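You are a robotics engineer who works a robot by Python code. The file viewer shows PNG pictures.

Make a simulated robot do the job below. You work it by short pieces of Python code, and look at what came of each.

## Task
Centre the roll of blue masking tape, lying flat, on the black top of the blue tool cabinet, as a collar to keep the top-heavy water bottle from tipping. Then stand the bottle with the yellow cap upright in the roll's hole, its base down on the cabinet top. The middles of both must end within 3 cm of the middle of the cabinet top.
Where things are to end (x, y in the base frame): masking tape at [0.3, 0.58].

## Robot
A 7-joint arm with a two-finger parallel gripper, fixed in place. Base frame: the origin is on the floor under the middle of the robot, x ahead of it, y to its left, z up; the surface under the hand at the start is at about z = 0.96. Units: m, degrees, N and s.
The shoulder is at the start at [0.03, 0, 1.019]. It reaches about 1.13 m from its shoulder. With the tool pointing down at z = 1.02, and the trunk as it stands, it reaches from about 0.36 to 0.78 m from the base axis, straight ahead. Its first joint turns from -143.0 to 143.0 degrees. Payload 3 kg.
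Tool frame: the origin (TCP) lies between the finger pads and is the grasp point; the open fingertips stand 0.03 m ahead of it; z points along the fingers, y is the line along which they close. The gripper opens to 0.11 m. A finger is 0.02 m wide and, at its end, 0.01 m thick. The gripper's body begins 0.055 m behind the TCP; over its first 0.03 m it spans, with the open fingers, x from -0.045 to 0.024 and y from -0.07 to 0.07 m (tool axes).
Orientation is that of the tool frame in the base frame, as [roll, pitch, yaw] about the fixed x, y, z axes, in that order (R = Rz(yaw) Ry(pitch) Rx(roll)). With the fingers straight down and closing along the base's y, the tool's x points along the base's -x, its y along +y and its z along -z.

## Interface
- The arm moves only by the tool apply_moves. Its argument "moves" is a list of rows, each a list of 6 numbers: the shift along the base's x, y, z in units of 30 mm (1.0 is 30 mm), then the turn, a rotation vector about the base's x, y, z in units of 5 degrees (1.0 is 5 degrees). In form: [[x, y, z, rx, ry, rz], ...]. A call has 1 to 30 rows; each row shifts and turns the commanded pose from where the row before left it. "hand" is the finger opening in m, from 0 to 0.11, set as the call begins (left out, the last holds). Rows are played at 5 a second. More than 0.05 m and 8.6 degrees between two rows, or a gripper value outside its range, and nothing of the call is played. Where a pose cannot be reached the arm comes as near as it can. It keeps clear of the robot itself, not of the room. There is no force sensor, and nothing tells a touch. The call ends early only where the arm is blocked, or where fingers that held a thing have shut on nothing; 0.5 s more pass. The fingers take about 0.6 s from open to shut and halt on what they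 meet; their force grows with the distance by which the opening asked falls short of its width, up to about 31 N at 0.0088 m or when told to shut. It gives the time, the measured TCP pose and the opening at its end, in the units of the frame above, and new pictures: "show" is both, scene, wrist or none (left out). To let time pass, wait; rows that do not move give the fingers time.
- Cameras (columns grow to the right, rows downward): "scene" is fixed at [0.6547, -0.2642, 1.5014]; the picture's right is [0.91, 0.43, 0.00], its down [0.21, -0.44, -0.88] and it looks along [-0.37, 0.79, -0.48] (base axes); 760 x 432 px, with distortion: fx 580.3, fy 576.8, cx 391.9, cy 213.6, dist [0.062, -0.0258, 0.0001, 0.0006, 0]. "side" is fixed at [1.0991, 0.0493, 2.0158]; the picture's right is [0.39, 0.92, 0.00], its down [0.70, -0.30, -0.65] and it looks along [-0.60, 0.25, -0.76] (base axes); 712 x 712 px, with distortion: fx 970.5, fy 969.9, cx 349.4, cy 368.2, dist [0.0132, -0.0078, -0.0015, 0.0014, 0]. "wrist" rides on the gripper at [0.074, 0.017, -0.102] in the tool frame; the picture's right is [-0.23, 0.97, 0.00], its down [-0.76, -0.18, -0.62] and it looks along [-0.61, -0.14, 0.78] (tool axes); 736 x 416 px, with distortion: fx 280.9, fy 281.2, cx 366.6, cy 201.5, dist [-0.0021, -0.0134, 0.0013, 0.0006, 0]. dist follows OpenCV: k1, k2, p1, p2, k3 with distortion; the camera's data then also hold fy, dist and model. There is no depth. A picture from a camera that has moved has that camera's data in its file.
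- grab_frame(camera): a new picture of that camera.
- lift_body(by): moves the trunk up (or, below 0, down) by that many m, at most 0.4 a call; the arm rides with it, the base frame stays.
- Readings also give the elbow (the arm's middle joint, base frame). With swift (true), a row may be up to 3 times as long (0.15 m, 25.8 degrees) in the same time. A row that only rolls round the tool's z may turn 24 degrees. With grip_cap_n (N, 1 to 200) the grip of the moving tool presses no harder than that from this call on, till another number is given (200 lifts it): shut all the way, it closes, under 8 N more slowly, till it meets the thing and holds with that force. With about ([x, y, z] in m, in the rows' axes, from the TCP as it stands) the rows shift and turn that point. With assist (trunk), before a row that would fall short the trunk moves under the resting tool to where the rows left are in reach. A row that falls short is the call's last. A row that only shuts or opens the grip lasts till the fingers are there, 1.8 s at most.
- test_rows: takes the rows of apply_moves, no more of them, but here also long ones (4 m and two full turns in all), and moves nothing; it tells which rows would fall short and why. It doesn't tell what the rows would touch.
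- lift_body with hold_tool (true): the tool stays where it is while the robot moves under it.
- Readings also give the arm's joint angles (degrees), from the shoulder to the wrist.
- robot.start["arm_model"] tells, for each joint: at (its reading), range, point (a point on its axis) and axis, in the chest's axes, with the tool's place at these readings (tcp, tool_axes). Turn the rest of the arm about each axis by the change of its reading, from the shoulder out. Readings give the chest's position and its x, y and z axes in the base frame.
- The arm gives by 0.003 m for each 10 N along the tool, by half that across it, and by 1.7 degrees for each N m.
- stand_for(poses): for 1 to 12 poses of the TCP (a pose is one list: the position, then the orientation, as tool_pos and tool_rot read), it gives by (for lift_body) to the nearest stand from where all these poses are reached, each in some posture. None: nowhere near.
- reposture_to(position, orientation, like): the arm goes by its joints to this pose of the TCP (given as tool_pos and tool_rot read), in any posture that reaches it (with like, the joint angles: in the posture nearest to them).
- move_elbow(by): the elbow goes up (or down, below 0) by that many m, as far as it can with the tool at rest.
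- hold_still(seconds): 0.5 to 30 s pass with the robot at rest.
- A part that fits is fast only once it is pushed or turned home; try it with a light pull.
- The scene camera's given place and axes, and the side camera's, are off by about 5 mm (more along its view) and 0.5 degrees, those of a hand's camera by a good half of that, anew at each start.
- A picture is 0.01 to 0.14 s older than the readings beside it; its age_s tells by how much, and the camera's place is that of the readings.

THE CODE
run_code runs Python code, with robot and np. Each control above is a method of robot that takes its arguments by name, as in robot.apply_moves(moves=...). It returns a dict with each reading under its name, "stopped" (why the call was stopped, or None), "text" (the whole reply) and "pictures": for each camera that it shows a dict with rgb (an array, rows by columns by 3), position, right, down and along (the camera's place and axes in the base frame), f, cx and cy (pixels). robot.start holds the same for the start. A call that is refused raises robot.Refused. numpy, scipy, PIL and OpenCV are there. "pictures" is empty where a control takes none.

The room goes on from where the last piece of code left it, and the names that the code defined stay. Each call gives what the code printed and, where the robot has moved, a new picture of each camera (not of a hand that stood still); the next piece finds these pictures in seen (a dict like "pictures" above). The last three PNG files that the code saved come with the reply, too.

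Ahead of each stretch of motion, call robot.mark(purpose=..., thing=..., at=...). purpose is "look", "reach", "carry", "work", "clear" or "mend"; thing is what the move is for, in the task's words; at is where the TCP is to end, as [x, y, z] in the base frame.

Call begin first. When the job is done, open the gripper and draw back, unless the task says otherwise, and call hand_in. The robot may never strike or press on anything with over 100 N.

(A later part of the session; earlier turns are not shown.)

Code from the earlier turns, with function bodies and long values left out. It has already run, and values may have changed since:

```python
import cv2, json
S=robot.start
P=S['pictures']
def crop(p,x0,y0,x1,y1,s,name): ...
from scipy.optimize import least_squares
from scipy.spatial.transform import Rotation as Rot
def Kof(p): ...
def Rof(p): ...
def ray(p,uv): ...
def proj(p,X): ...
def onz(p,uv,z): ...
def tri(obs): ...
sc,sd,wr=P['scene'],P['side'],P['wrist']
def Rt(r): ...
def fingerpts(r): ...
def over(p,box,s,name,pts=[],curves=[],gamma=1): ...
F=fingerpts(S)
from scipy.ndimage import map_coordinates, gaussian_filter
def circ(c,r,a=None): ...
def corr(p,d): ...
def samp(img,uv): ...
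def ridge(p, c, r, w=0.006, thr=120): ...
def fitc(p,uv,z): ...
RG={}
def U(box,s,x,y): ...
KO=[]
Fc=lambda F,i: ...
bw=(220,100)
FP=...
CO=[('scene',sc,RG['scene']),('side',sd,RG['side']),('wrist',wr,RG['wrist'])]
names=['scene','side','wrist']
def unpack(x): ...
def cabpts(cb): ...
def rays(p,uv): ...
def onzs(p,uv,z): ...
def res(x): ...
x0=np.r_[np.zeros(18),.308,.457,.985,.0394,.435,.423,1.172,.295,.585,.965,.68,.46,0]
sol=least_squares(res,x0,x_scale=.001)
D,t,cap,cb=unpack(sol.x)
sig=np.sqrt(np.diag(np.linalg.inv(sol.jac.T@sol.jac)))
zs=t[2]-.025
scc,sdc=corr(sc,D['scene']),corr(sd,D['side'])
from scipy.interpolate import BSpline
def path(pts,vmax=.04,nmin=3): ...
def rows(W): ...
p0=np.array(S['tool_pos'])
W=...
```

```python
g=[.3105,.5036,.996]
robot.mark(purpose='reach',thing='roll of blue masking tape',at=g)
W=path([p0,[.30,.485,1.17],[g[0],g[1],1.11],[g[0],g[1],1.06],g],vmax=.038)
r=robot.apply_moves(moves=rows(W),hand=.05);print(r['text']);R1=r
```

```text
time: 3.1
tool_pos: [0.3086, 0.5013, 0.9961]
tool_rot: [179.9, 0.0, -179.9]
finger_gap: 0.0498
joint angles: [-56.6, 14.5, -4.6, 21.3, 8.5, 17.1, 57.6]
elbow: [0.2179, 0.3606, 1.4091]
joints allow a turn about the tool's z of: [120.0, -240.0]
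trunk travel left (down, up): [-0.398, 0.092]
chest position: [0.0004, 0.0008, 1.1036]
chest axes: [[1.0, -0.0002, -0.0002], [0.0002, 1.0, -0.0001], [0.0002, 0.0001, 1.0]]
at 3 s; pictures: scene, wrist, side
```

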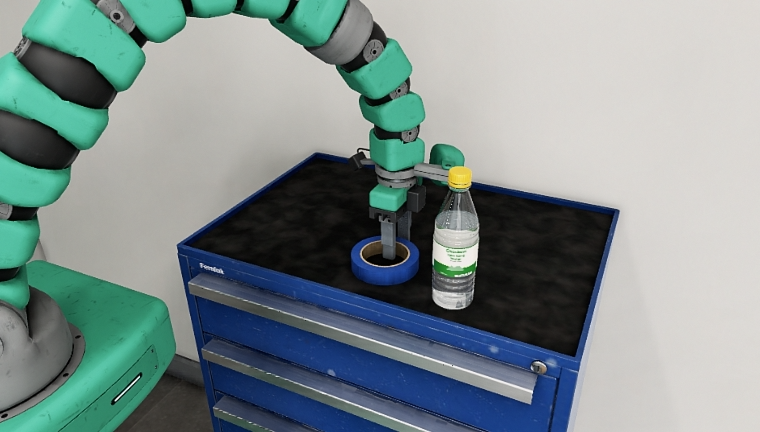

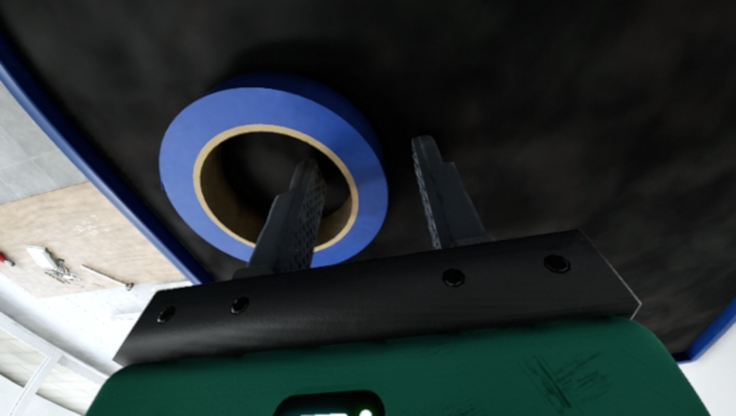

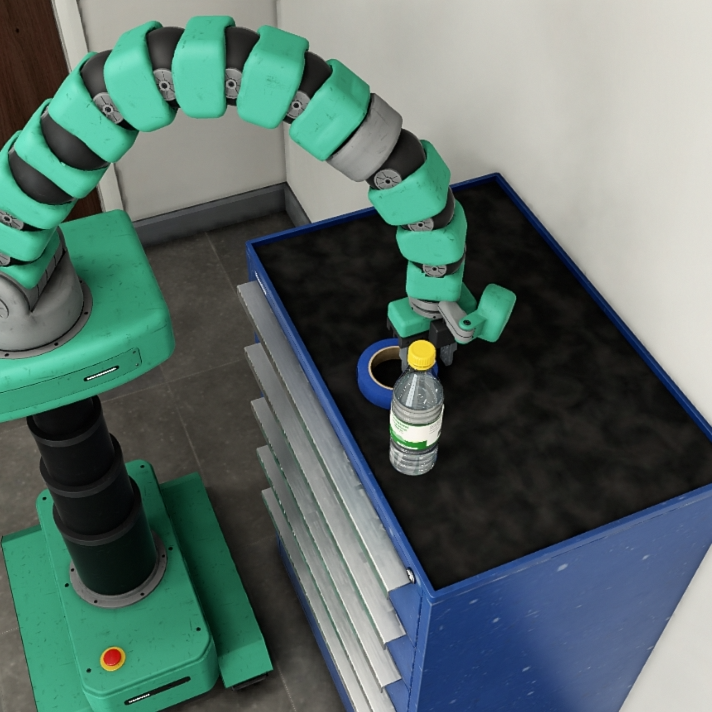

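```python
w1=seen['wrist'];S1=dict(seen)
print(w1['position']-(np.array(r['tool_pos'])+Rt(r)@[.074,.017,-.102]))
def ridge2(p,c,r,w=.004,thr=90):
    img=np.asarray(p['rgb']).astype(float); f=img[...,0]-img[...,2]
    out=[]
    # edge between cardboard core and blue tape
    for a in np.linspace(0,2*np.pi,72,endpoint=False):
        rs=np.linspace(r-w,r+w,81)
        uv=proj(p,np.stack([c[0]+rs*np.cos(a),c[1]+rs*np.sin(a),np.full_like(rs,c[2])],1))
        v=samp(img[...,0],uv);d=samp(f,uv)
        if d[-1]>-40 or v.max()<thr: continue
        i=v.argmax();h=(v[i]+v[-8:].mean())/2
        j=i+np.argmax(v[i:]<h)
        if j>i and j<75: out.append(uv[j-1]+(uv[j]-uv[j-1])*(v[j-1]-h)/(v[j-1]-v[j]))
    return np.array(out)
CO=[]
for n,p in[('scene',sc),('side',sd),('wrist',wr),('wrist',w1)]:
    pc=corr(p,D[n]);c=t[:3];rr=.041
    for it in range(3):
        uv=ridge2(pc,c,rr,w=.005);q,e=fitc(pc,uv,t[2]);c=[q[0],q[1],t[2]];rr=q[2]
    print(n,q,len(uv),e.std());CO.append((n,p,uv[abs(e)<.0008]))
sol=least_squares(res,sol.x,x_scale=.001);D,t,cap,cb=unpack(sol.x)
print(D,t,cap,cb,sol.cost,sep='\n')
F1=fingerpts(r)
over(corr(w1,D['wrist']),(140,50,500,290),4,'a.png',F1,[circ(t[:3],.0565),circ(t[:3],.038),circ(t[:3]-[0,0,.025],.0565)],gamma=.6)
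over(corr(seen['scene'],D['scene']),(340,200,440,295),9,'b.png',F1,[circ(t[:3],.0565)],gamma=.7)
```

```text
[ 0.0014  0.0014 -0.0007]
scene [0.3103 0.4572 0.0413] 72 0.00034526730552628034
side [0.3102 0.4568 0.041 ] 40 0.00018851111431569099
wrist [0.3106 0.4572 0.0413] 72 8.14378534751604e-05
wrist [0.3094 0.4568 0.0405] 62 4.933451287687112e-05
{'scene': array([ 0.0017,  0.0001, -0.0058,  0.0025, -0.0056, -0.001 ]), 'side': array([-0.0002, -0.0006,  0.0025,  0.0014,  0.0008,  0.004 ]), 'wrist': array([ 0.0019, -0.002 , -0.0004, -0.0052,  0.0082,  0.0066])}
[0.3103 0.4563 0.984  0.0413]
[0.4414 0.4189 1.1748]
[0.3025 0.5773 0.9693 0.6747 0.4555 0.0018]
13.57091545312335
at 3 s; pictures: a.png, b.png
```

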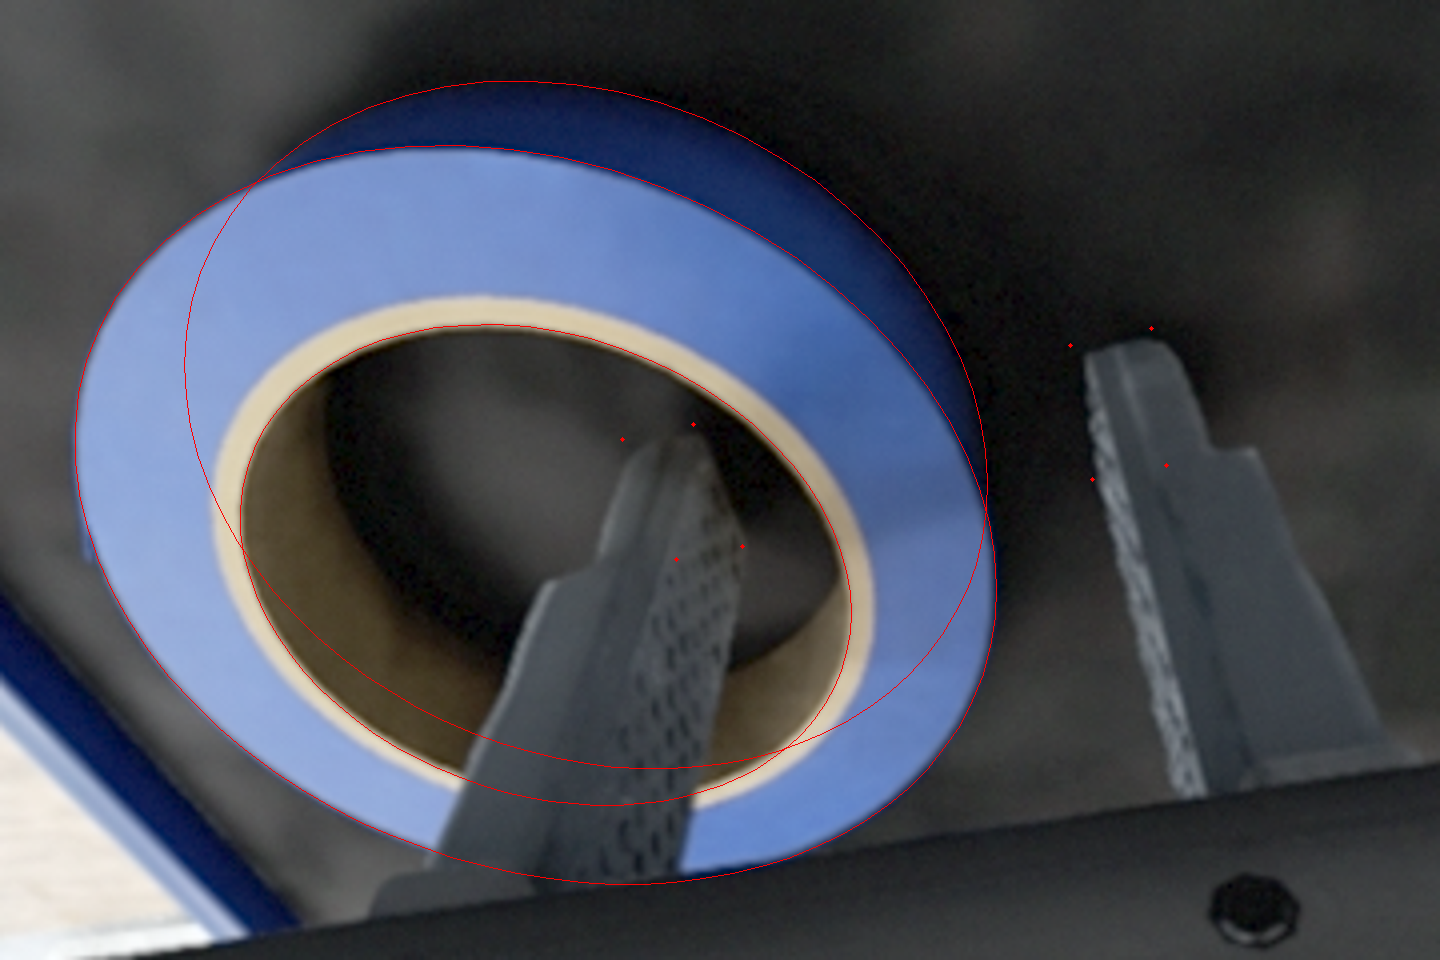

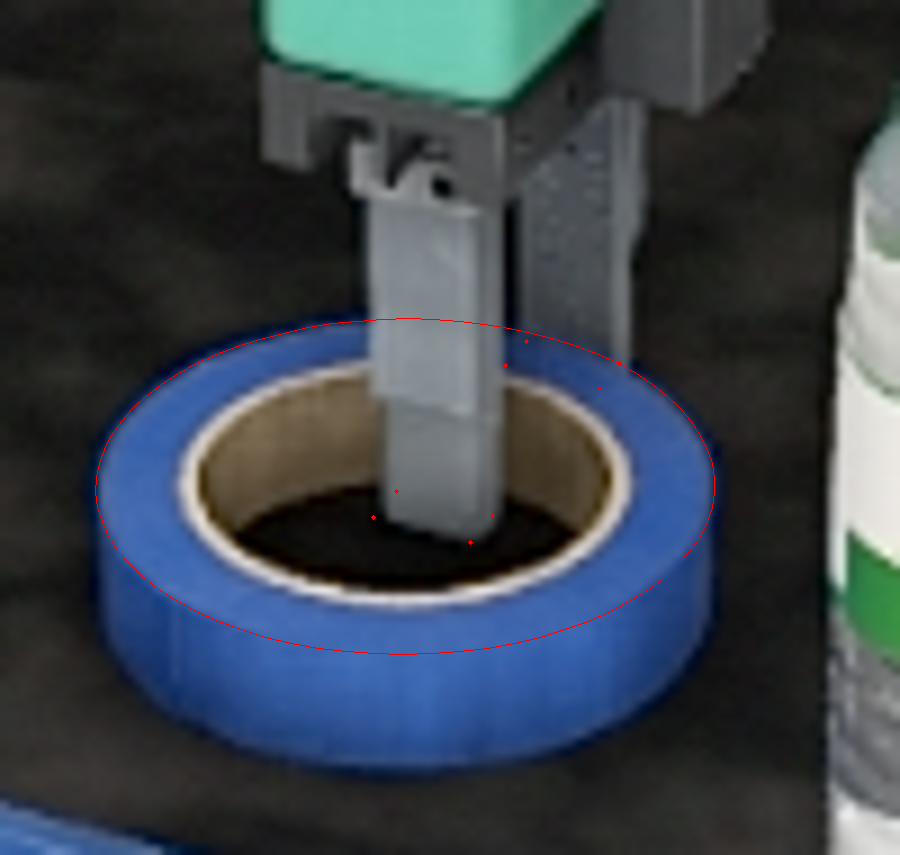

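```python
r=robot.apply_moves(moves=[[0]*6],hand=0.0);print(r['text'])
```

```text
time: 4.0
tool_pos: [0.3105, 0.5028, 0.9966]
tool_rot: [179.9, 0.0, -179.9]
finger_gap: 0.0173
joint angles: [-56.5, 14.5, -4.5, 21.2, 8.4, 17.1, 57.5]
elbow: [0.2205, 0.3592, 1.4062]
joints allow a turn about the tool's z of: [120.0, -240.0]
trunk travel left (down, up): [-0.398, 0.092]
chest position: [0.0005, 0.0008, 1.1036]
chest axes: [[1.0, -0.0002, -0.0004], [0.0002, 1.0, -0.0001], [0.0004, 0.0001, 1.0]]
at 4 s; pictures: scene, wrist, side
```

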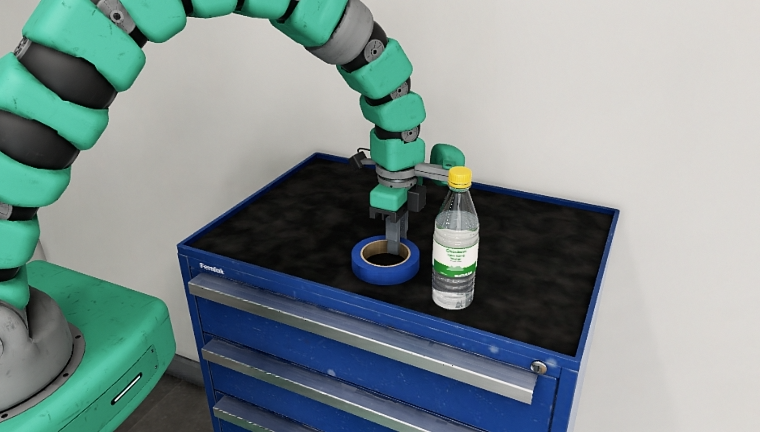

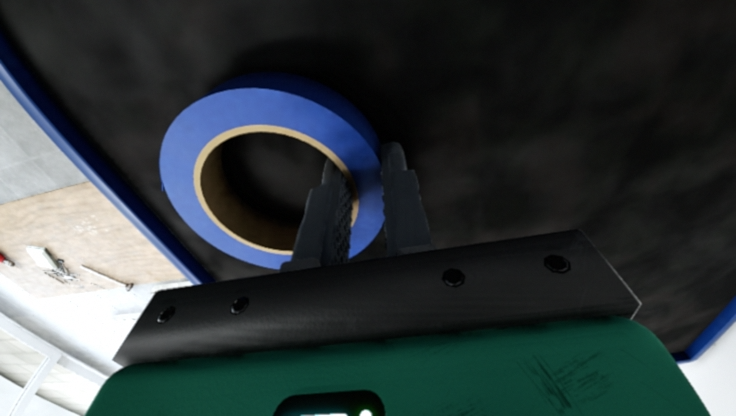

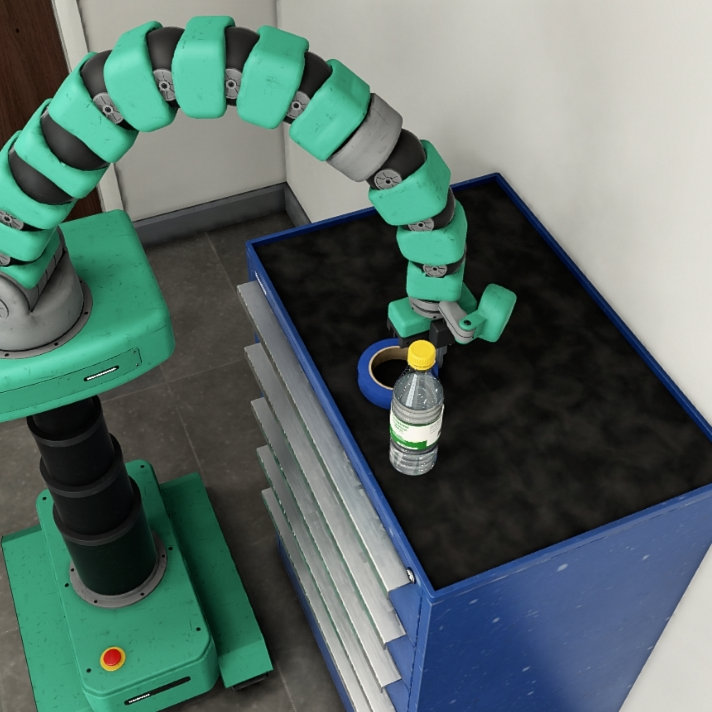

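```python
cmd=np.array(g);e=cmd+[-.0095,.1225,0]
robot.mark(purpose='carry',thing='roll of blue masking tape',at=list(map(float,e)))
W=path([cmd,cmd+[0,0,.025],(cmd+e)/2+[0,0,.045],e+[0,0,.025],e],vmax=.024)
r=robot.apply_moves(moves=rows(W));cmd=e;print(r['text'])
```

```text
time: 6.3
tool_pos: [0.3004, 0.6257, 0.9978]
tool_rot: [179.9, 0.0, -179.9]
finger_gap: 0.0173
joint angles: [-55.9, 20.2, -8.0, 11.6, 8.3, 24.0, 67.5]
elbow: [0.2209, 0.4321, 1.3509]
joints allow a turn about the tool's z of: [100.0, -250.0]
trunk travel left (down, up): [-0.398, 0.092]
chest position: [0.0006, 0.0009, 1.1036]
chest axes: [[1.0, -0.0001, -0.0004], [0.0001, 1.0, -0.0002], [0.0004, 0.0002, 1.0]]
at 6 s; pictures: scene, wrist, side
```

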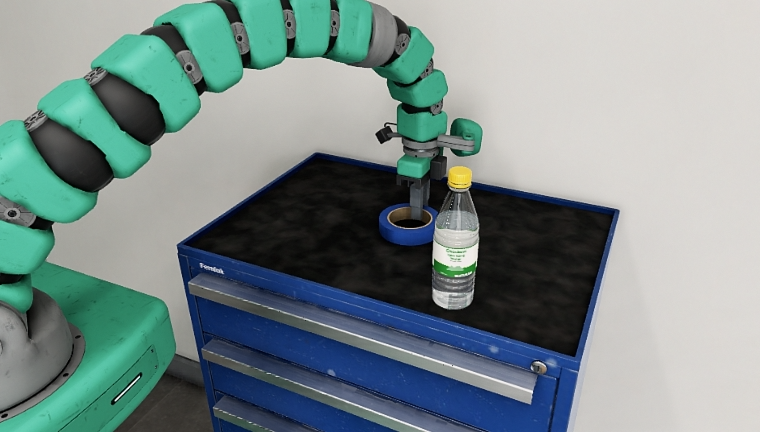

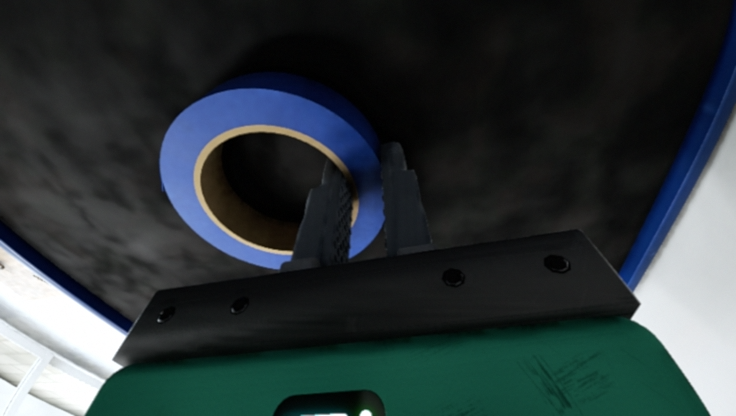

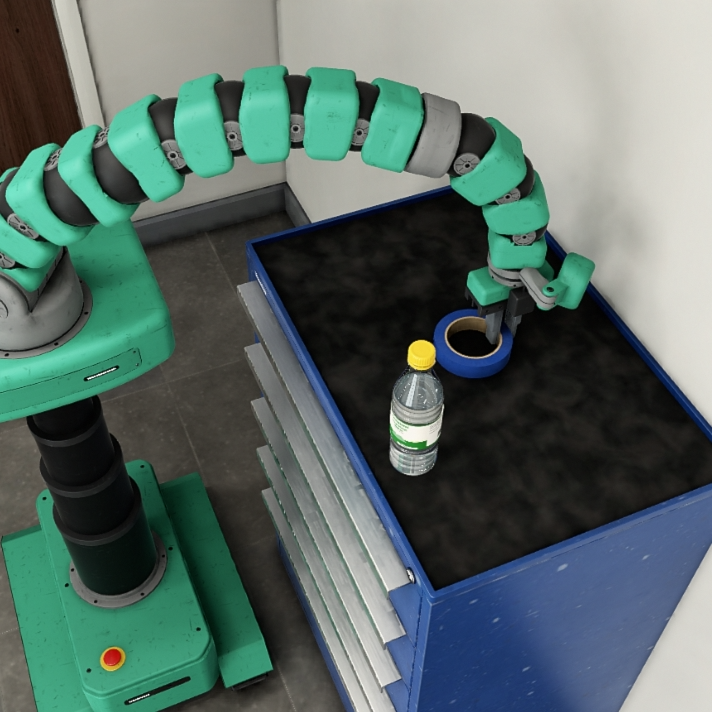

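```python
S2=dict(seen)
def ringfit(pics,c0):
    out={}
    for n,p in pics.items():
        pc=corr(p,D[n]);c=[c0[0],c0[1],t[2]];rr=.041
        try:
            for it in range(3):
                uv=ridge2(pc,c,rr,w=.005);q,e=fitc(pc,uv,t[2]);c=[q[0],q[1],t[2]];rr=q[2]
            print(n,q,len(uv),e.std());out[n]=q
        except Exception as ex: print(n,'fail',ex)
    return out
ringfit(seen,[.301,.579])
print(seen['wrist']['position']-Rt(r)@[.074,.017,-.102])
b=np.array([.4415,.4193,1.222])
W=path([cmd,cmd+[0,0,.06],[.315,.60,1.17],[.385,.495,1.245],[b[0],b[1],1.25],b],vmax=.042)
print(np.c_[W,np.hypot(W[:,0]-b[0],W[:,1]-b[1])]);print(robot.test_rows(moves=rows(W))['text'])
over(corr(sc,D['scene']),(435,158,485,215),18,'a.png',[],[circ(cap-[0,0,h],rr) for h,rr in[(0,.015),(.015,.016),(.02,.016),(.028,.0135)]],gamma=.9)
```

```text
scene [0.2999 0.5834 0.0416] 61 0.00043968055729776037
wrist [0.3037 0.5778 0.0421] 53 6.0312614154526254e-05
side [0.2996 0.5805 0.0413] 59 0.0001498339588556104
[0.3012 0.6255 0.9987]
[[0.301  0.6261 0.996  0.25  ]
 [0.301  0.6261 1.0013 0.25  ]
 [0.3013 0.6256 1.0161 0.2495]
 [0.3022 0.6238 1.0389 0.2474]
 [0.3047 0.6196 1.0679 0.2425]
 [0.3094 0.6115 1.1013 0.2332]
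 [0.3174 0.5983 1.1363 0.2178]
 [0.3297 0.5788 1.1696 0.1948]
 [0.3462 0.5536 1.1976 0.1647]
 [0.3656 0.525  1.2187 0.1301]
 [0.3859 0.4958 1.2329 0.0946]
 [0.4054 0.4685 1.2413 0.061 ]
 [0.4227 0.4448 1.2437 0.0316]
 [0.4358 0.427  1.2385 0.0096]
 [0.4411 0.4198 1.2272 0.0006]
 [0.4415 0.4193 1.222  0.    ]]
every row is in reach
at 6 s; pictures: scene, wrist, side, a.png
```

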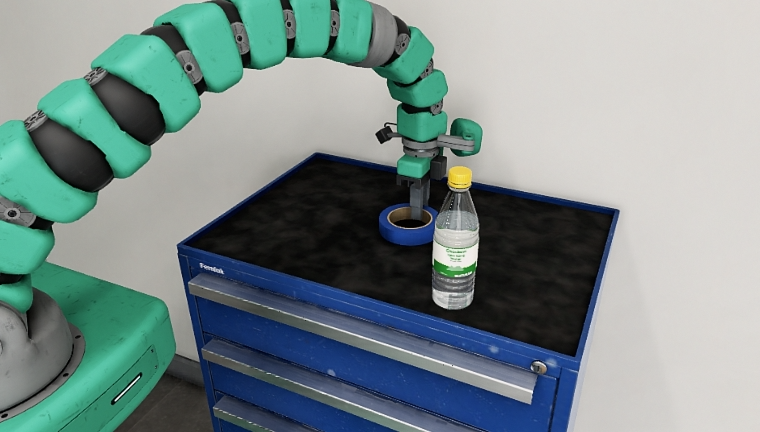

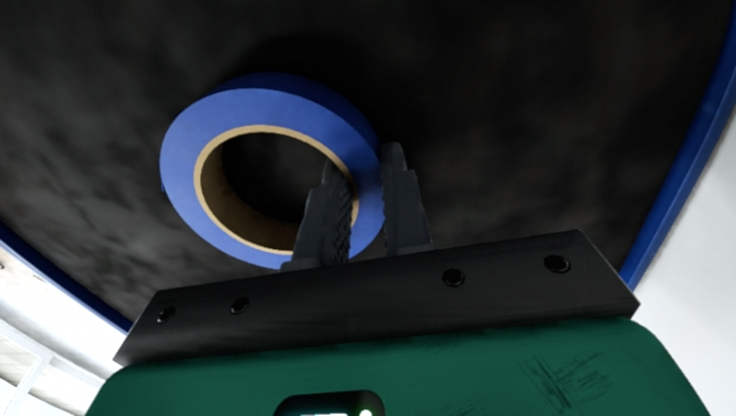

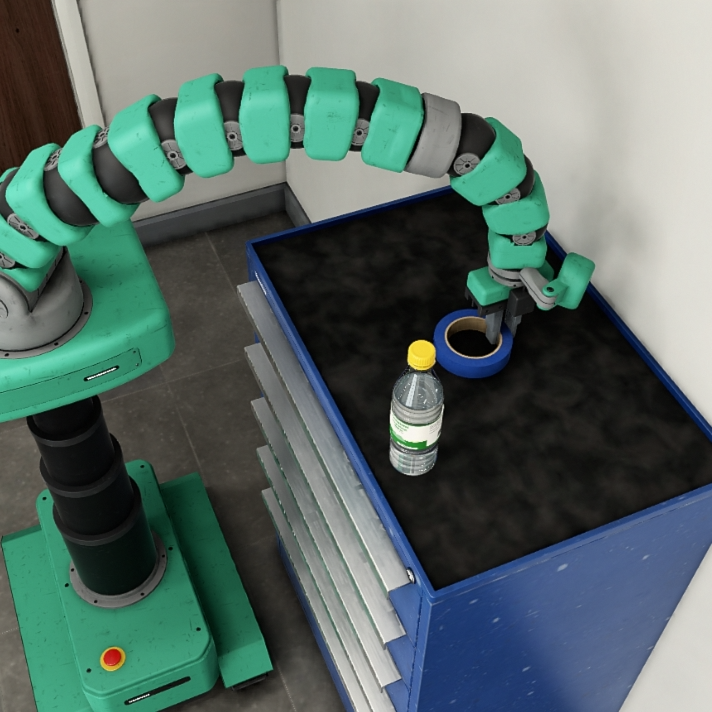

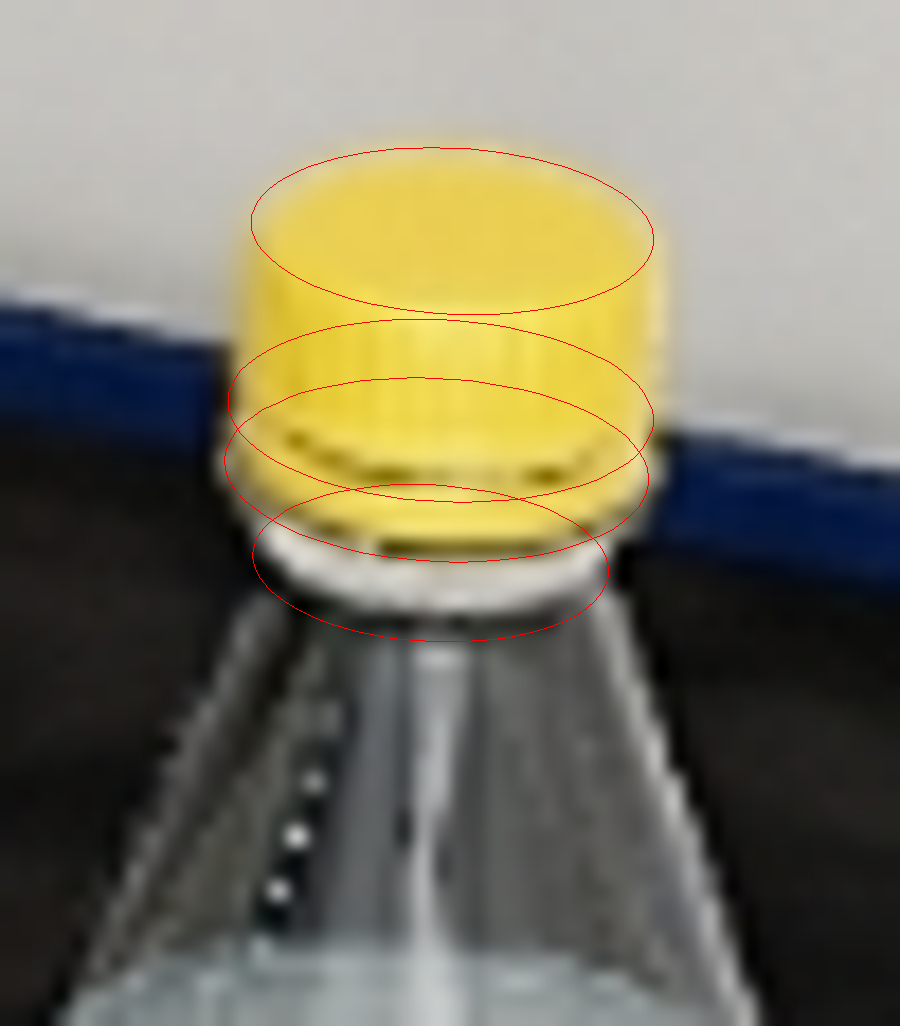

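```python
e=cmd+[0,0,-.0025]
robot.mark(purpose='clear',thing='roll of blue masking tape',at=list(map(float,e)))
r=robot.apply_moves(moves=rows(np.array([cmd,e])),hand=.06);cmd=e;print(r['tool_pos'],r['finger_gap'],r['stopped'])
if r['finger_gap']>.045:
    robot.mark(purpose='reach',thing='bottle with the yellow cap',at=list(map(float,b)))
    W=path([cmd,cmd+[0,0,.065],[.315,.60,1.17],[.385,.495,1.245],[b[0],b[1],1.25],b],vmax=.042)
    r=robot.apply_moves(moves=rows(W));cmd=b.copy();print(r['text'])
```

```text
[0.3014, 0.626, 0.9953] 0.0599 None
time: 10.7
tool_pos: [0.4415, 0.4174, 1.2248]
tool_rot: [179.9, 0.0, 179.8]
finger_gap: 0.0599
joint angles: [-43.1, 11.4, -1.6, 13.8, 2.7, 30.1, 45.0]
elbow: [0.2741, 0.2506, 1.5153]
joints allow a turn about the tool's z of: [130.0, -220.0]
trunk travel left (down, up): [-0.398, 0.092]
chest position: [0.0006, 0.0007, 1.1036]
chest axes: [[1.0, 0.0, -0.0005], [0.0, 1.0, 0.0001], [0.0005, -0.0001, 1.0]]
at 11 s; pictures: scene, wrist, side
```

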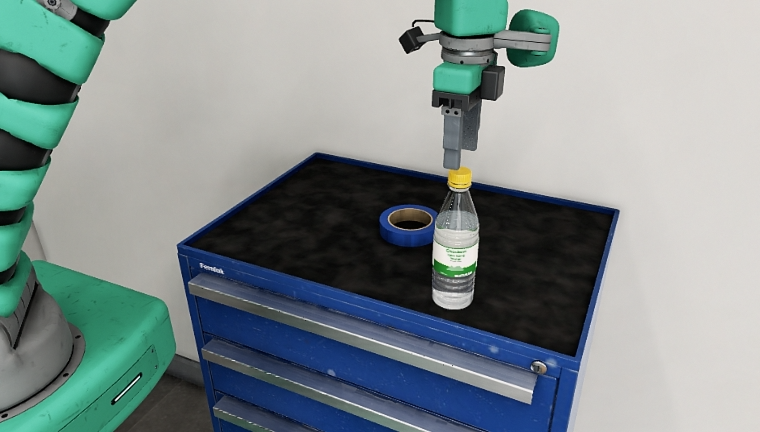

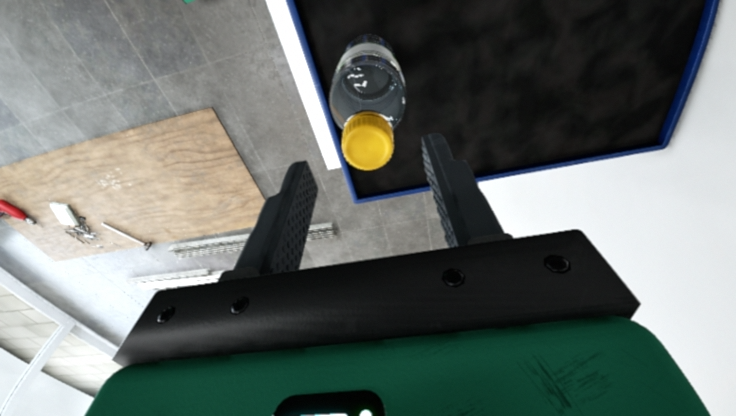

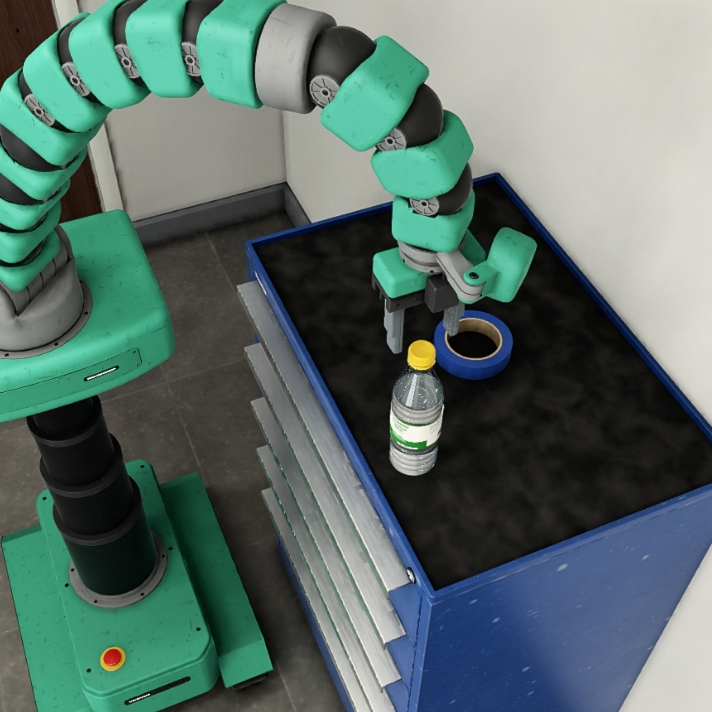

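```python
S3=dict(seen);R3=r
TF=ringfit({k:seen[k] for k in('scene','side')},[.301,.579])
print(seen['wrist']['position']-Rt(r)@[.074,.017,-.102])
F3=fingerpts(r)
cv=[circ(cap,.015),circ(cap-[0,0,.019],.016),circ([cap[0],cap[1],1.09],.032),circ([cap[0],cap[1],.965],.032)]
over(corr(seen['wrist'],D['wrist']),(280,20,460,200),6,'a.png',F3,cv,gamma=.7)
over(corr(seen['scene'],D['scene']),(425,115,495,205),10,'b.png',F3,cv[:2])
over(corr(seen['side'],D['side']),(375,300,520,390),8,'c.png',F3,cv[:2])
```

```text
scene [0.3025 0.5793 0.0415] 68 0.0005710602693062409
side [0.302  0.5793 0.0411] 64 0.0003976269567477769
[0.4424 0.4174 1.2254]
at 11 s; pictures: a.png, b.png, c.png
```

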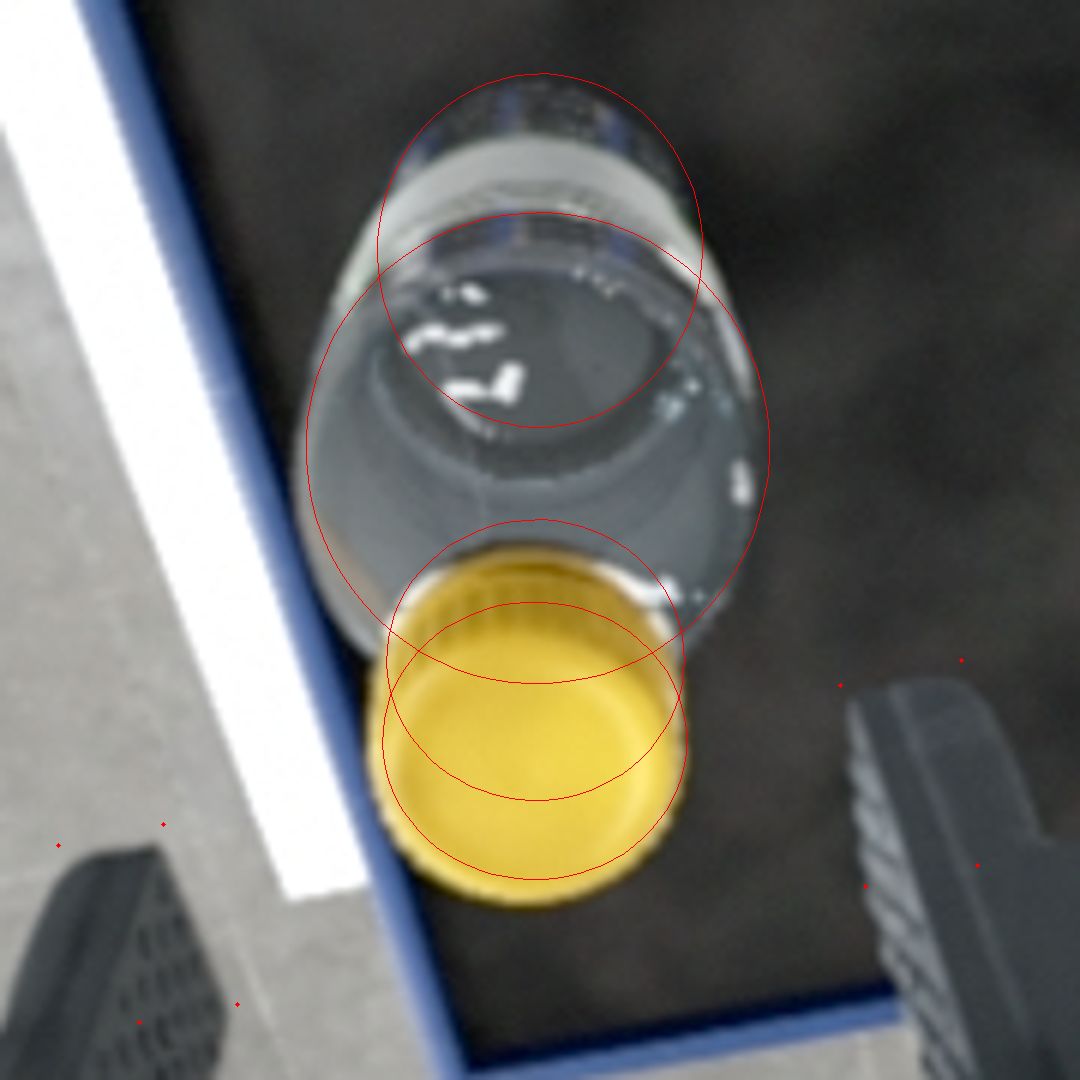

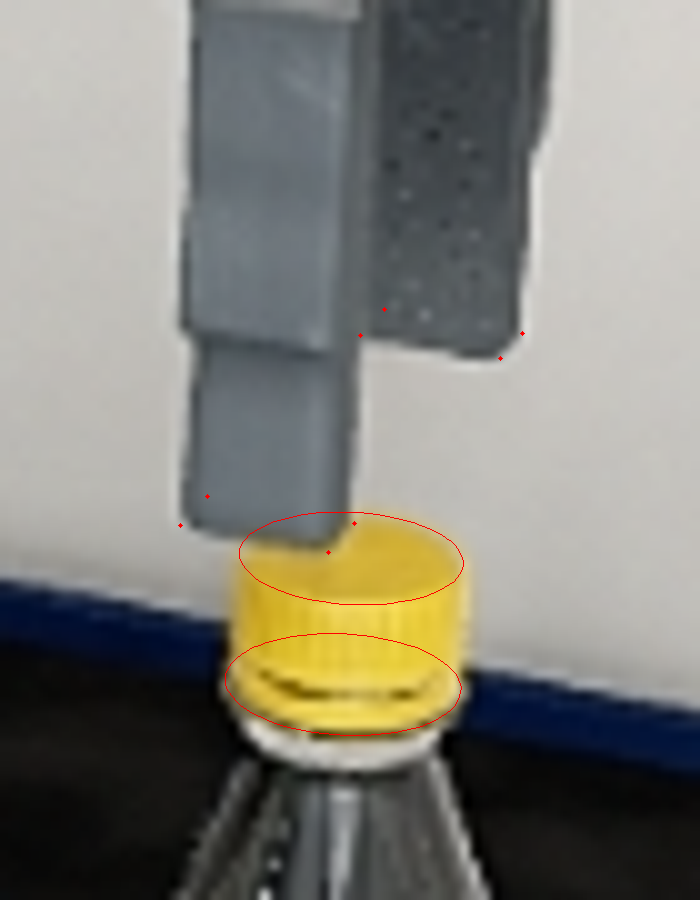

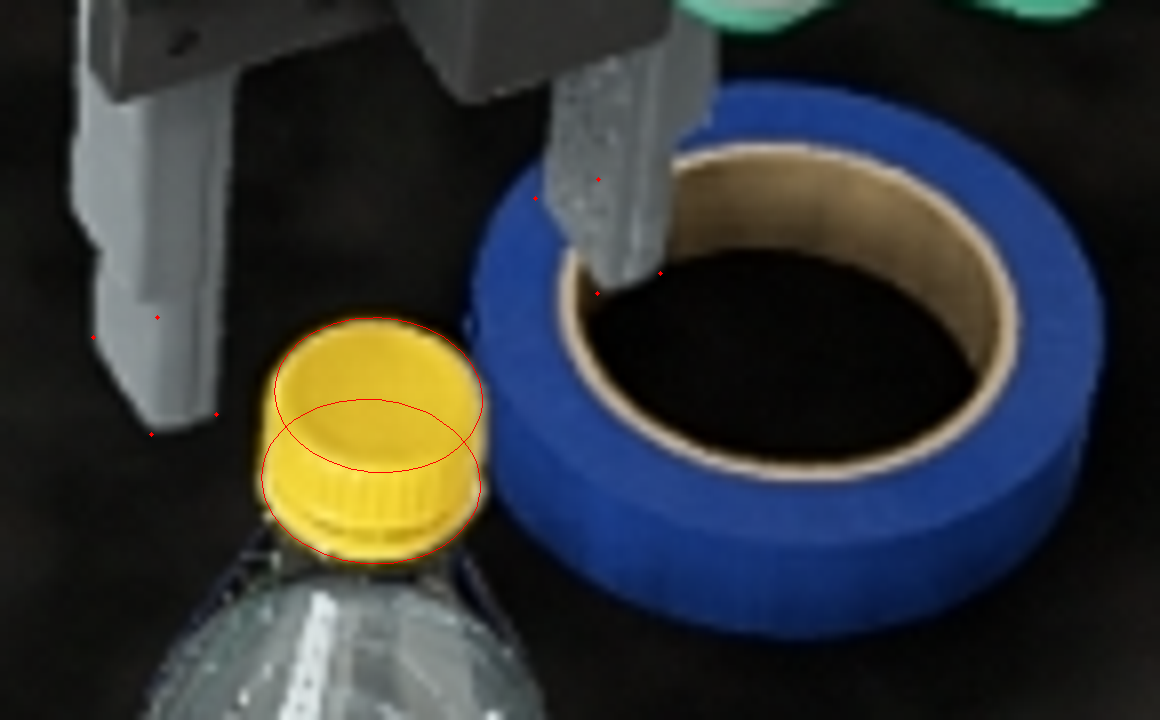

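```python
e=np.array([.4418,.4195,1.180])
robot.mark(purpose='reach',thing='bottle with the yellow cap',at=list(map(float,e)))
r=robot.apply_moves(moves=rows(path([cmd,e],vmax=.018)));cmd=e;print(r['tool_pos'],r['tool_rot'],r['stopped'])
if np.linalg.norm(np.array(r['tool_pos'])-[.4417,.4187,1.181])<.0035:
    r=robot.apply_moves(moves=[[0]*6],hand=0.0);print(r['text'])
```

```text
[0.4404, 0.419, 1.1828] [-180.0, 0.0, 179.9] None
time: 12.9
tool_pos: [0.4408, 0.4188, 1.1825]
tool_rot: [180.0, -0.2, 179.9]
finger_gap: 0.0305
joint angles: [-47.0, 11.7, 1.1, 15.6, -1.7, 27.5, 46.0]
elbow: [0.2849, 0.2547, 1.5008]
joints allow a turn about the tool's z of: [130.0, -220.0]
trunk travel left (down, up): [-0.398, 0.092]
chest position: [0.0, -0.0003, 1.1023]
chest axes: [[1.0, 0.0, -0.0004], [0.0, 1.0, 0.0], [0.0004, 0.0, 1.0]]
at 13 s; pictures: scene, wrist, side
```

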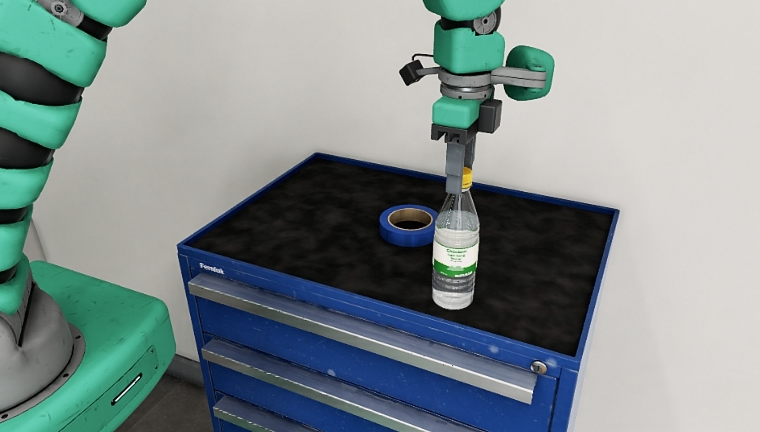

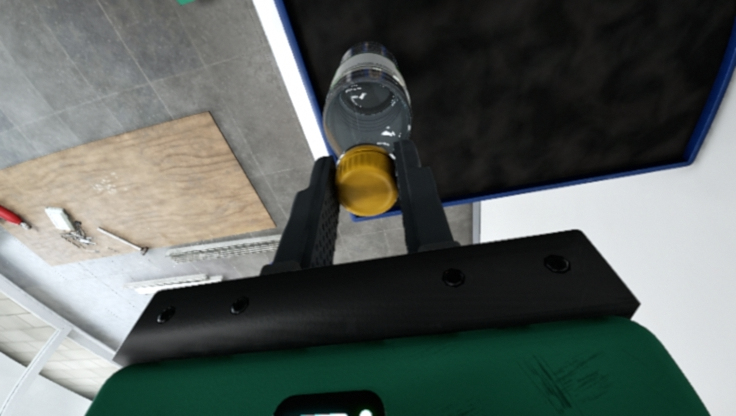

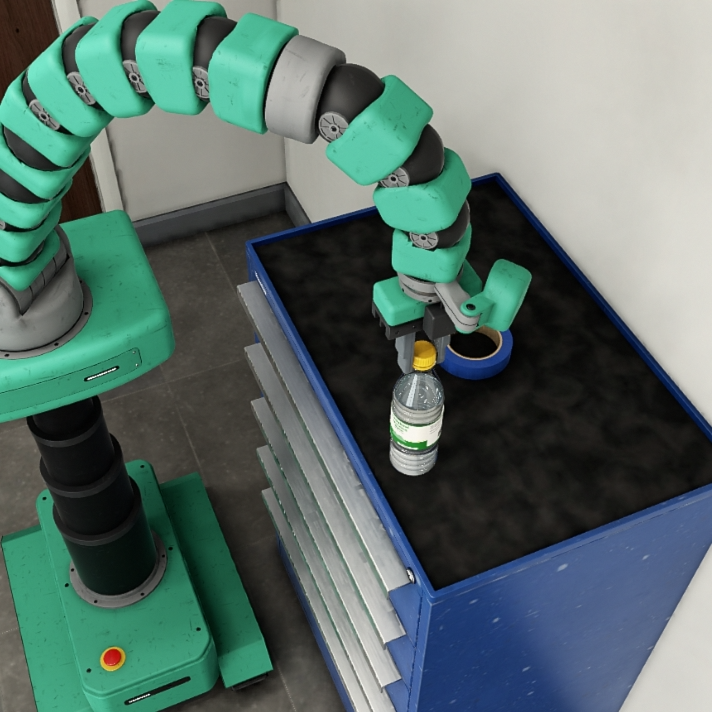

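```python
S4=dict(seen);R4=r
e=np.array([.302,.5797,1.221])
robot.mark(purpose='carry',thing='bottle with the yellow cap',at=[.302,.5797,1.181])
W=path([cmd,cmd+[0,0,.04],cmd+[-.03,.035,.058],e+[.025,-.029,.017],e+[0,0,.012],e],vmax=.026)
print(np.c_[W,np.hypot(W[:,0]-e[0],W[:,1]-e[1])])
r=robot.apply_moves(moves=rows(W));cmd=e;print(r['text'])
```

```text
[[0.4418 0.4195 1.18   0.2126]
 [0.4418 0.4195 1.1832 0.2126]
 [0.4413 0.4201 1.1921 0.2118]
 [0.4389 0.4229 1.2055 0.2081]
 [0.4319 0.431  1.2197 0.1975]
 [0.4197 0.4451 1.229  0.1788]
 [0.4047 0.4623 1.2336 0.156 ]
 [0.3886 0.4807 1.236  0.1316]
 [0.3721 0.4995 1.2372 0.1065]
 [0.3559 0.518  1.2375 0.082 ]
 [0.3406 0.5354 1.2371 0.0587]
 [0.3267 0.5512 1.2361 0.0377]
 [0.315  0.5647 1.2343 0.0199]
 [0.3063 0.5747 1.2304 0.0066]
 [0.3023 0.5793 1.2241 0.0005]
 [0.302  0.5797 1.221  0.    ]]
time: 16.3
tool_pos: [0.3012, 0.5786, 1.222]
tool_rot: [-179.9, -0.2, 179.9]
finger_gap: 0.0305
joint angles: [-56.2, 15.3, -5.3, 8.2, 7.7, 33.6, 65.5]
elbow: [0.2027, 0.3603, 1.4848]
joints allow a turn about the tool's z of: [100.0, -250.0]
trunk travel left (down, up): [-0.398, 0.092]
chest position: [0.0002, 0.0001, 1.1023]
chest axes: [[1.0, 0.0, -0.0005], [0.0, 1.0, -0.0004], [0.0005, 0.0004, 1.0]]
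at 16 s; pictures: scene, wrist, side
```

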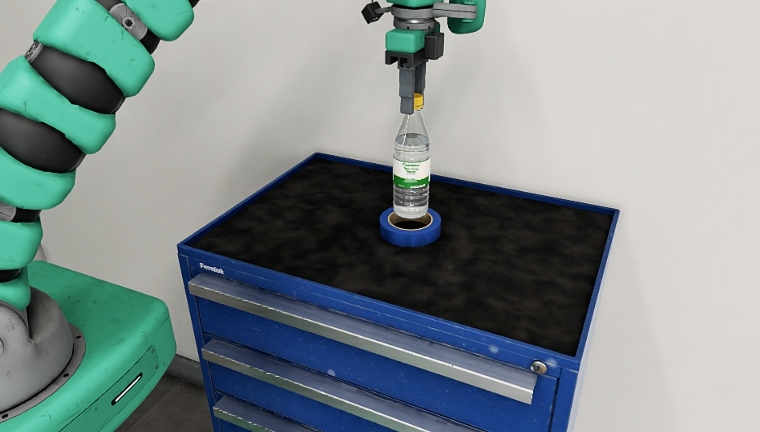

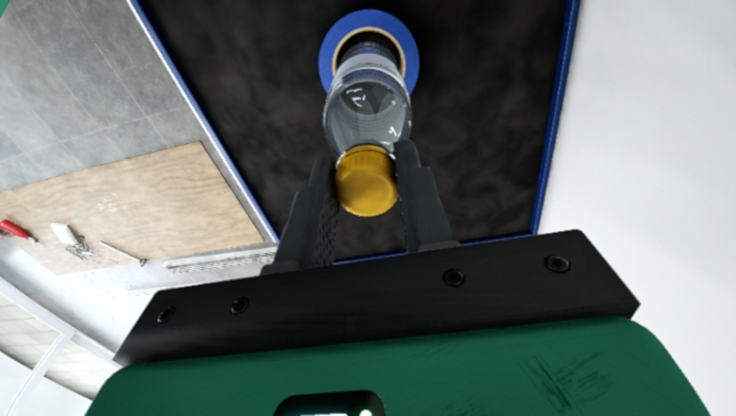

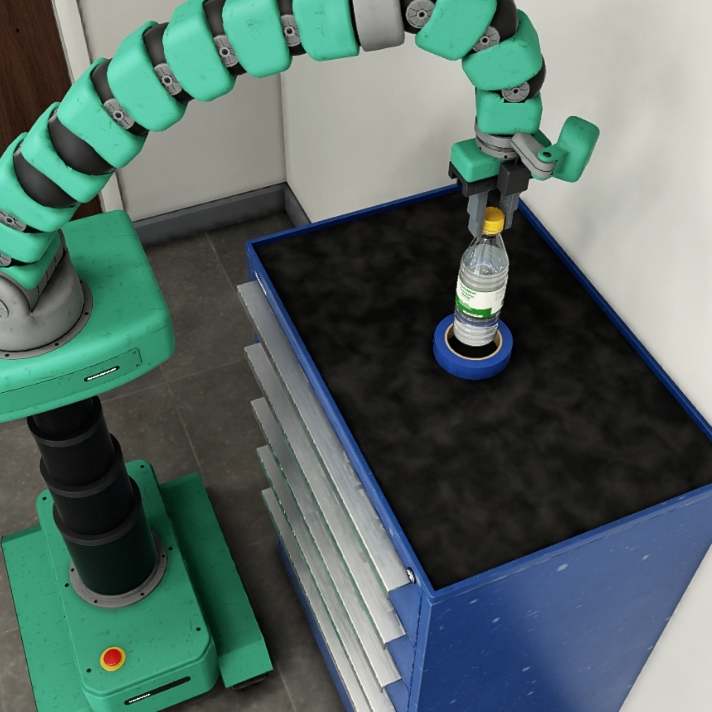

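```python
S5=dict(seen)
c=np.array([.3022,.5793,t[2]]);zb=t[2]-.025+.0395
cv=[circ(c,.038),circ([c[0],c[1],zb+.005],.032),circ([c[0],c[1],zb+.13],.032)]
over(corr(seen['wrist'],D['wrist']),(305,0,435,130),7,'a.png',[],cv,gamma=.7)
over(corr(seen['scene'],D['scene']),(365,125,455,255),8,'b.png',[],cv)
over(corr(seen['side'],D['side']),(420,235,535,390),7,'c.png',[],cv)
```

```text
at 16 s; pictures: a.png, b.png, c.png
```

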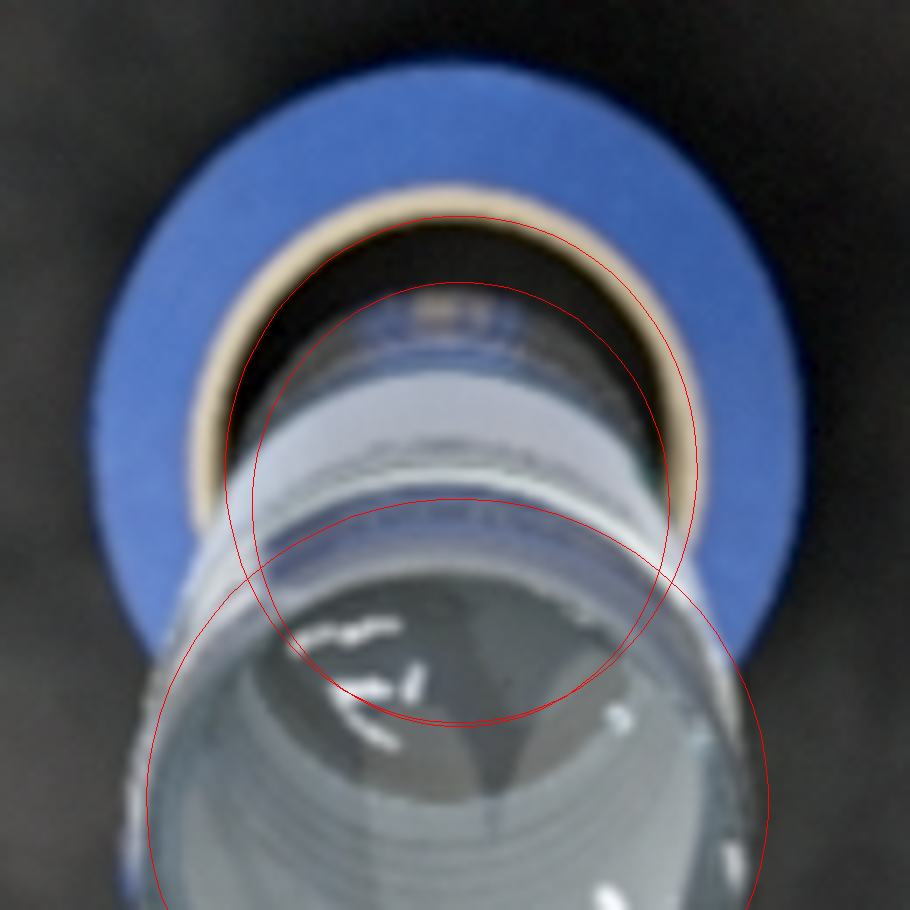

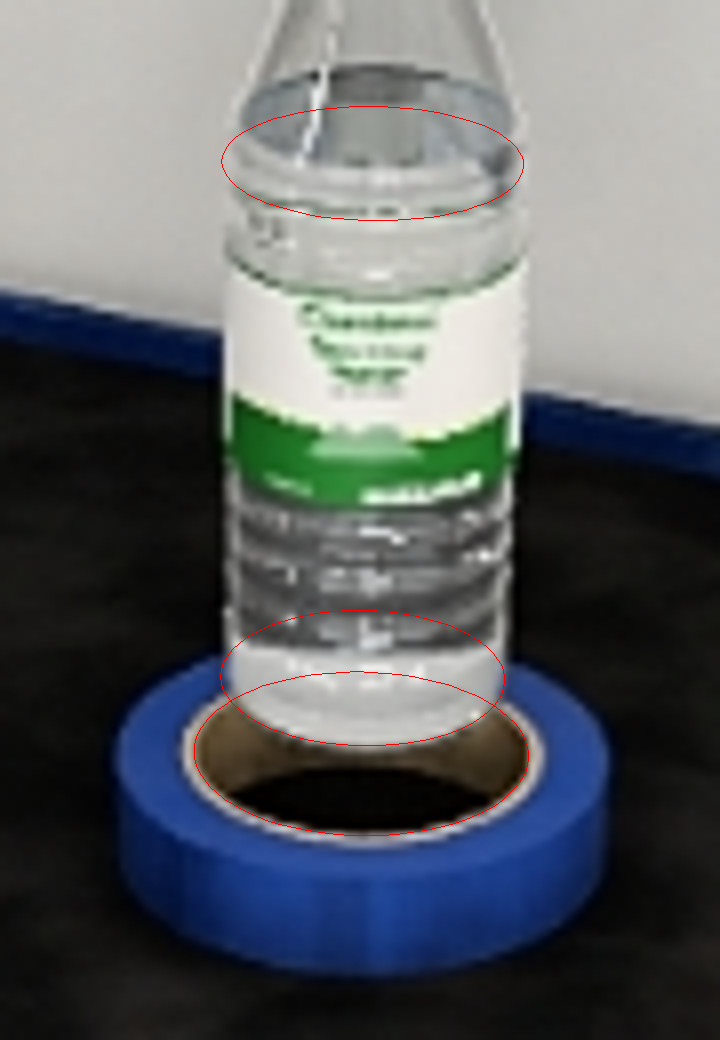

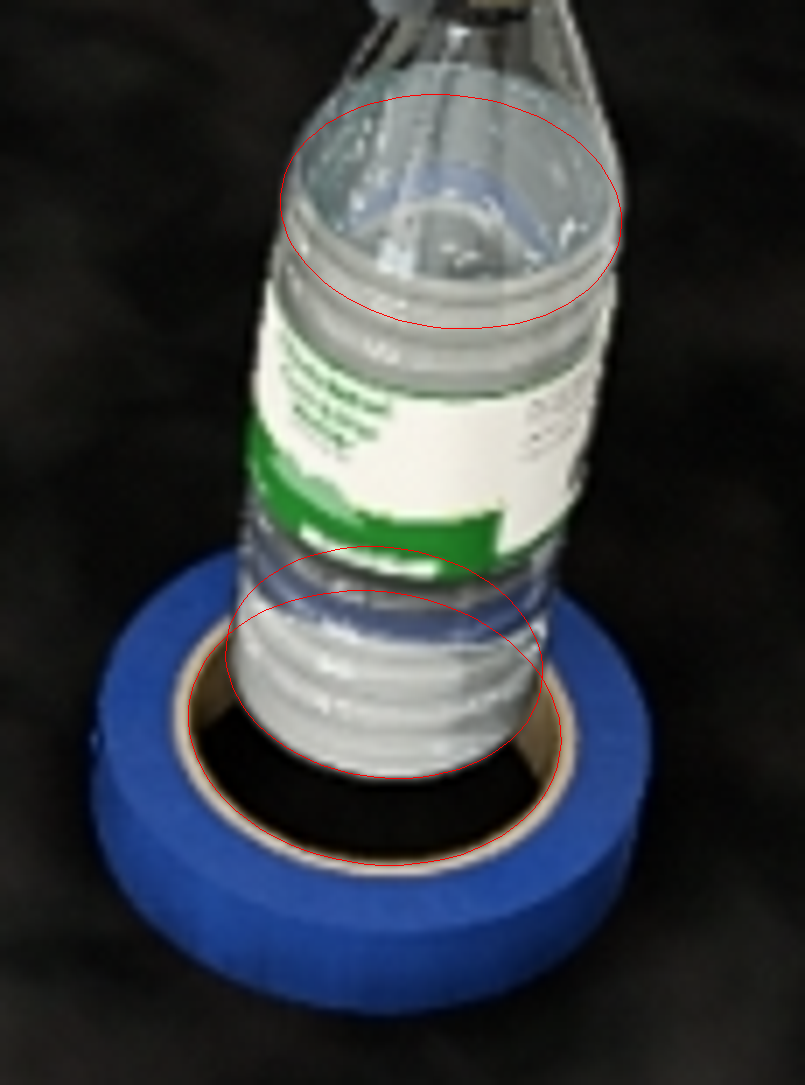

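```python
e=np.array([.3018,.5797,1.1793])
r=robot.apply_moves(moves=rows(path([cmd,e],vmax=.011)));cmd=e;print(r['text'])
```

```text
time: 17.8
tool_pos: [0.3004, 0.5789, 1.1815]
tool_rot: [-179.9, -0.2, 179.9]
finger_gap: 0.0305
joint angles: [-56.2, 15.1, -5.8, 10.4, 8.2, 30.8, 64.9]
elbow: [0.2024, 0.3649, 1.4698]
joints allow a turn about the tool's z of: [100.0, -230.0]
trunk travel left (down, up): [-0.398, 0.092]
chest position: [0.0001, -0.0001, 1.1023]
chest axes: [[1.0, 0.0, -0.0004], [0.0, 1.0, -0.0001], [0.0004, 0.0001, 1.0]]
at 18 s; pictures: scene, wrist, side
```

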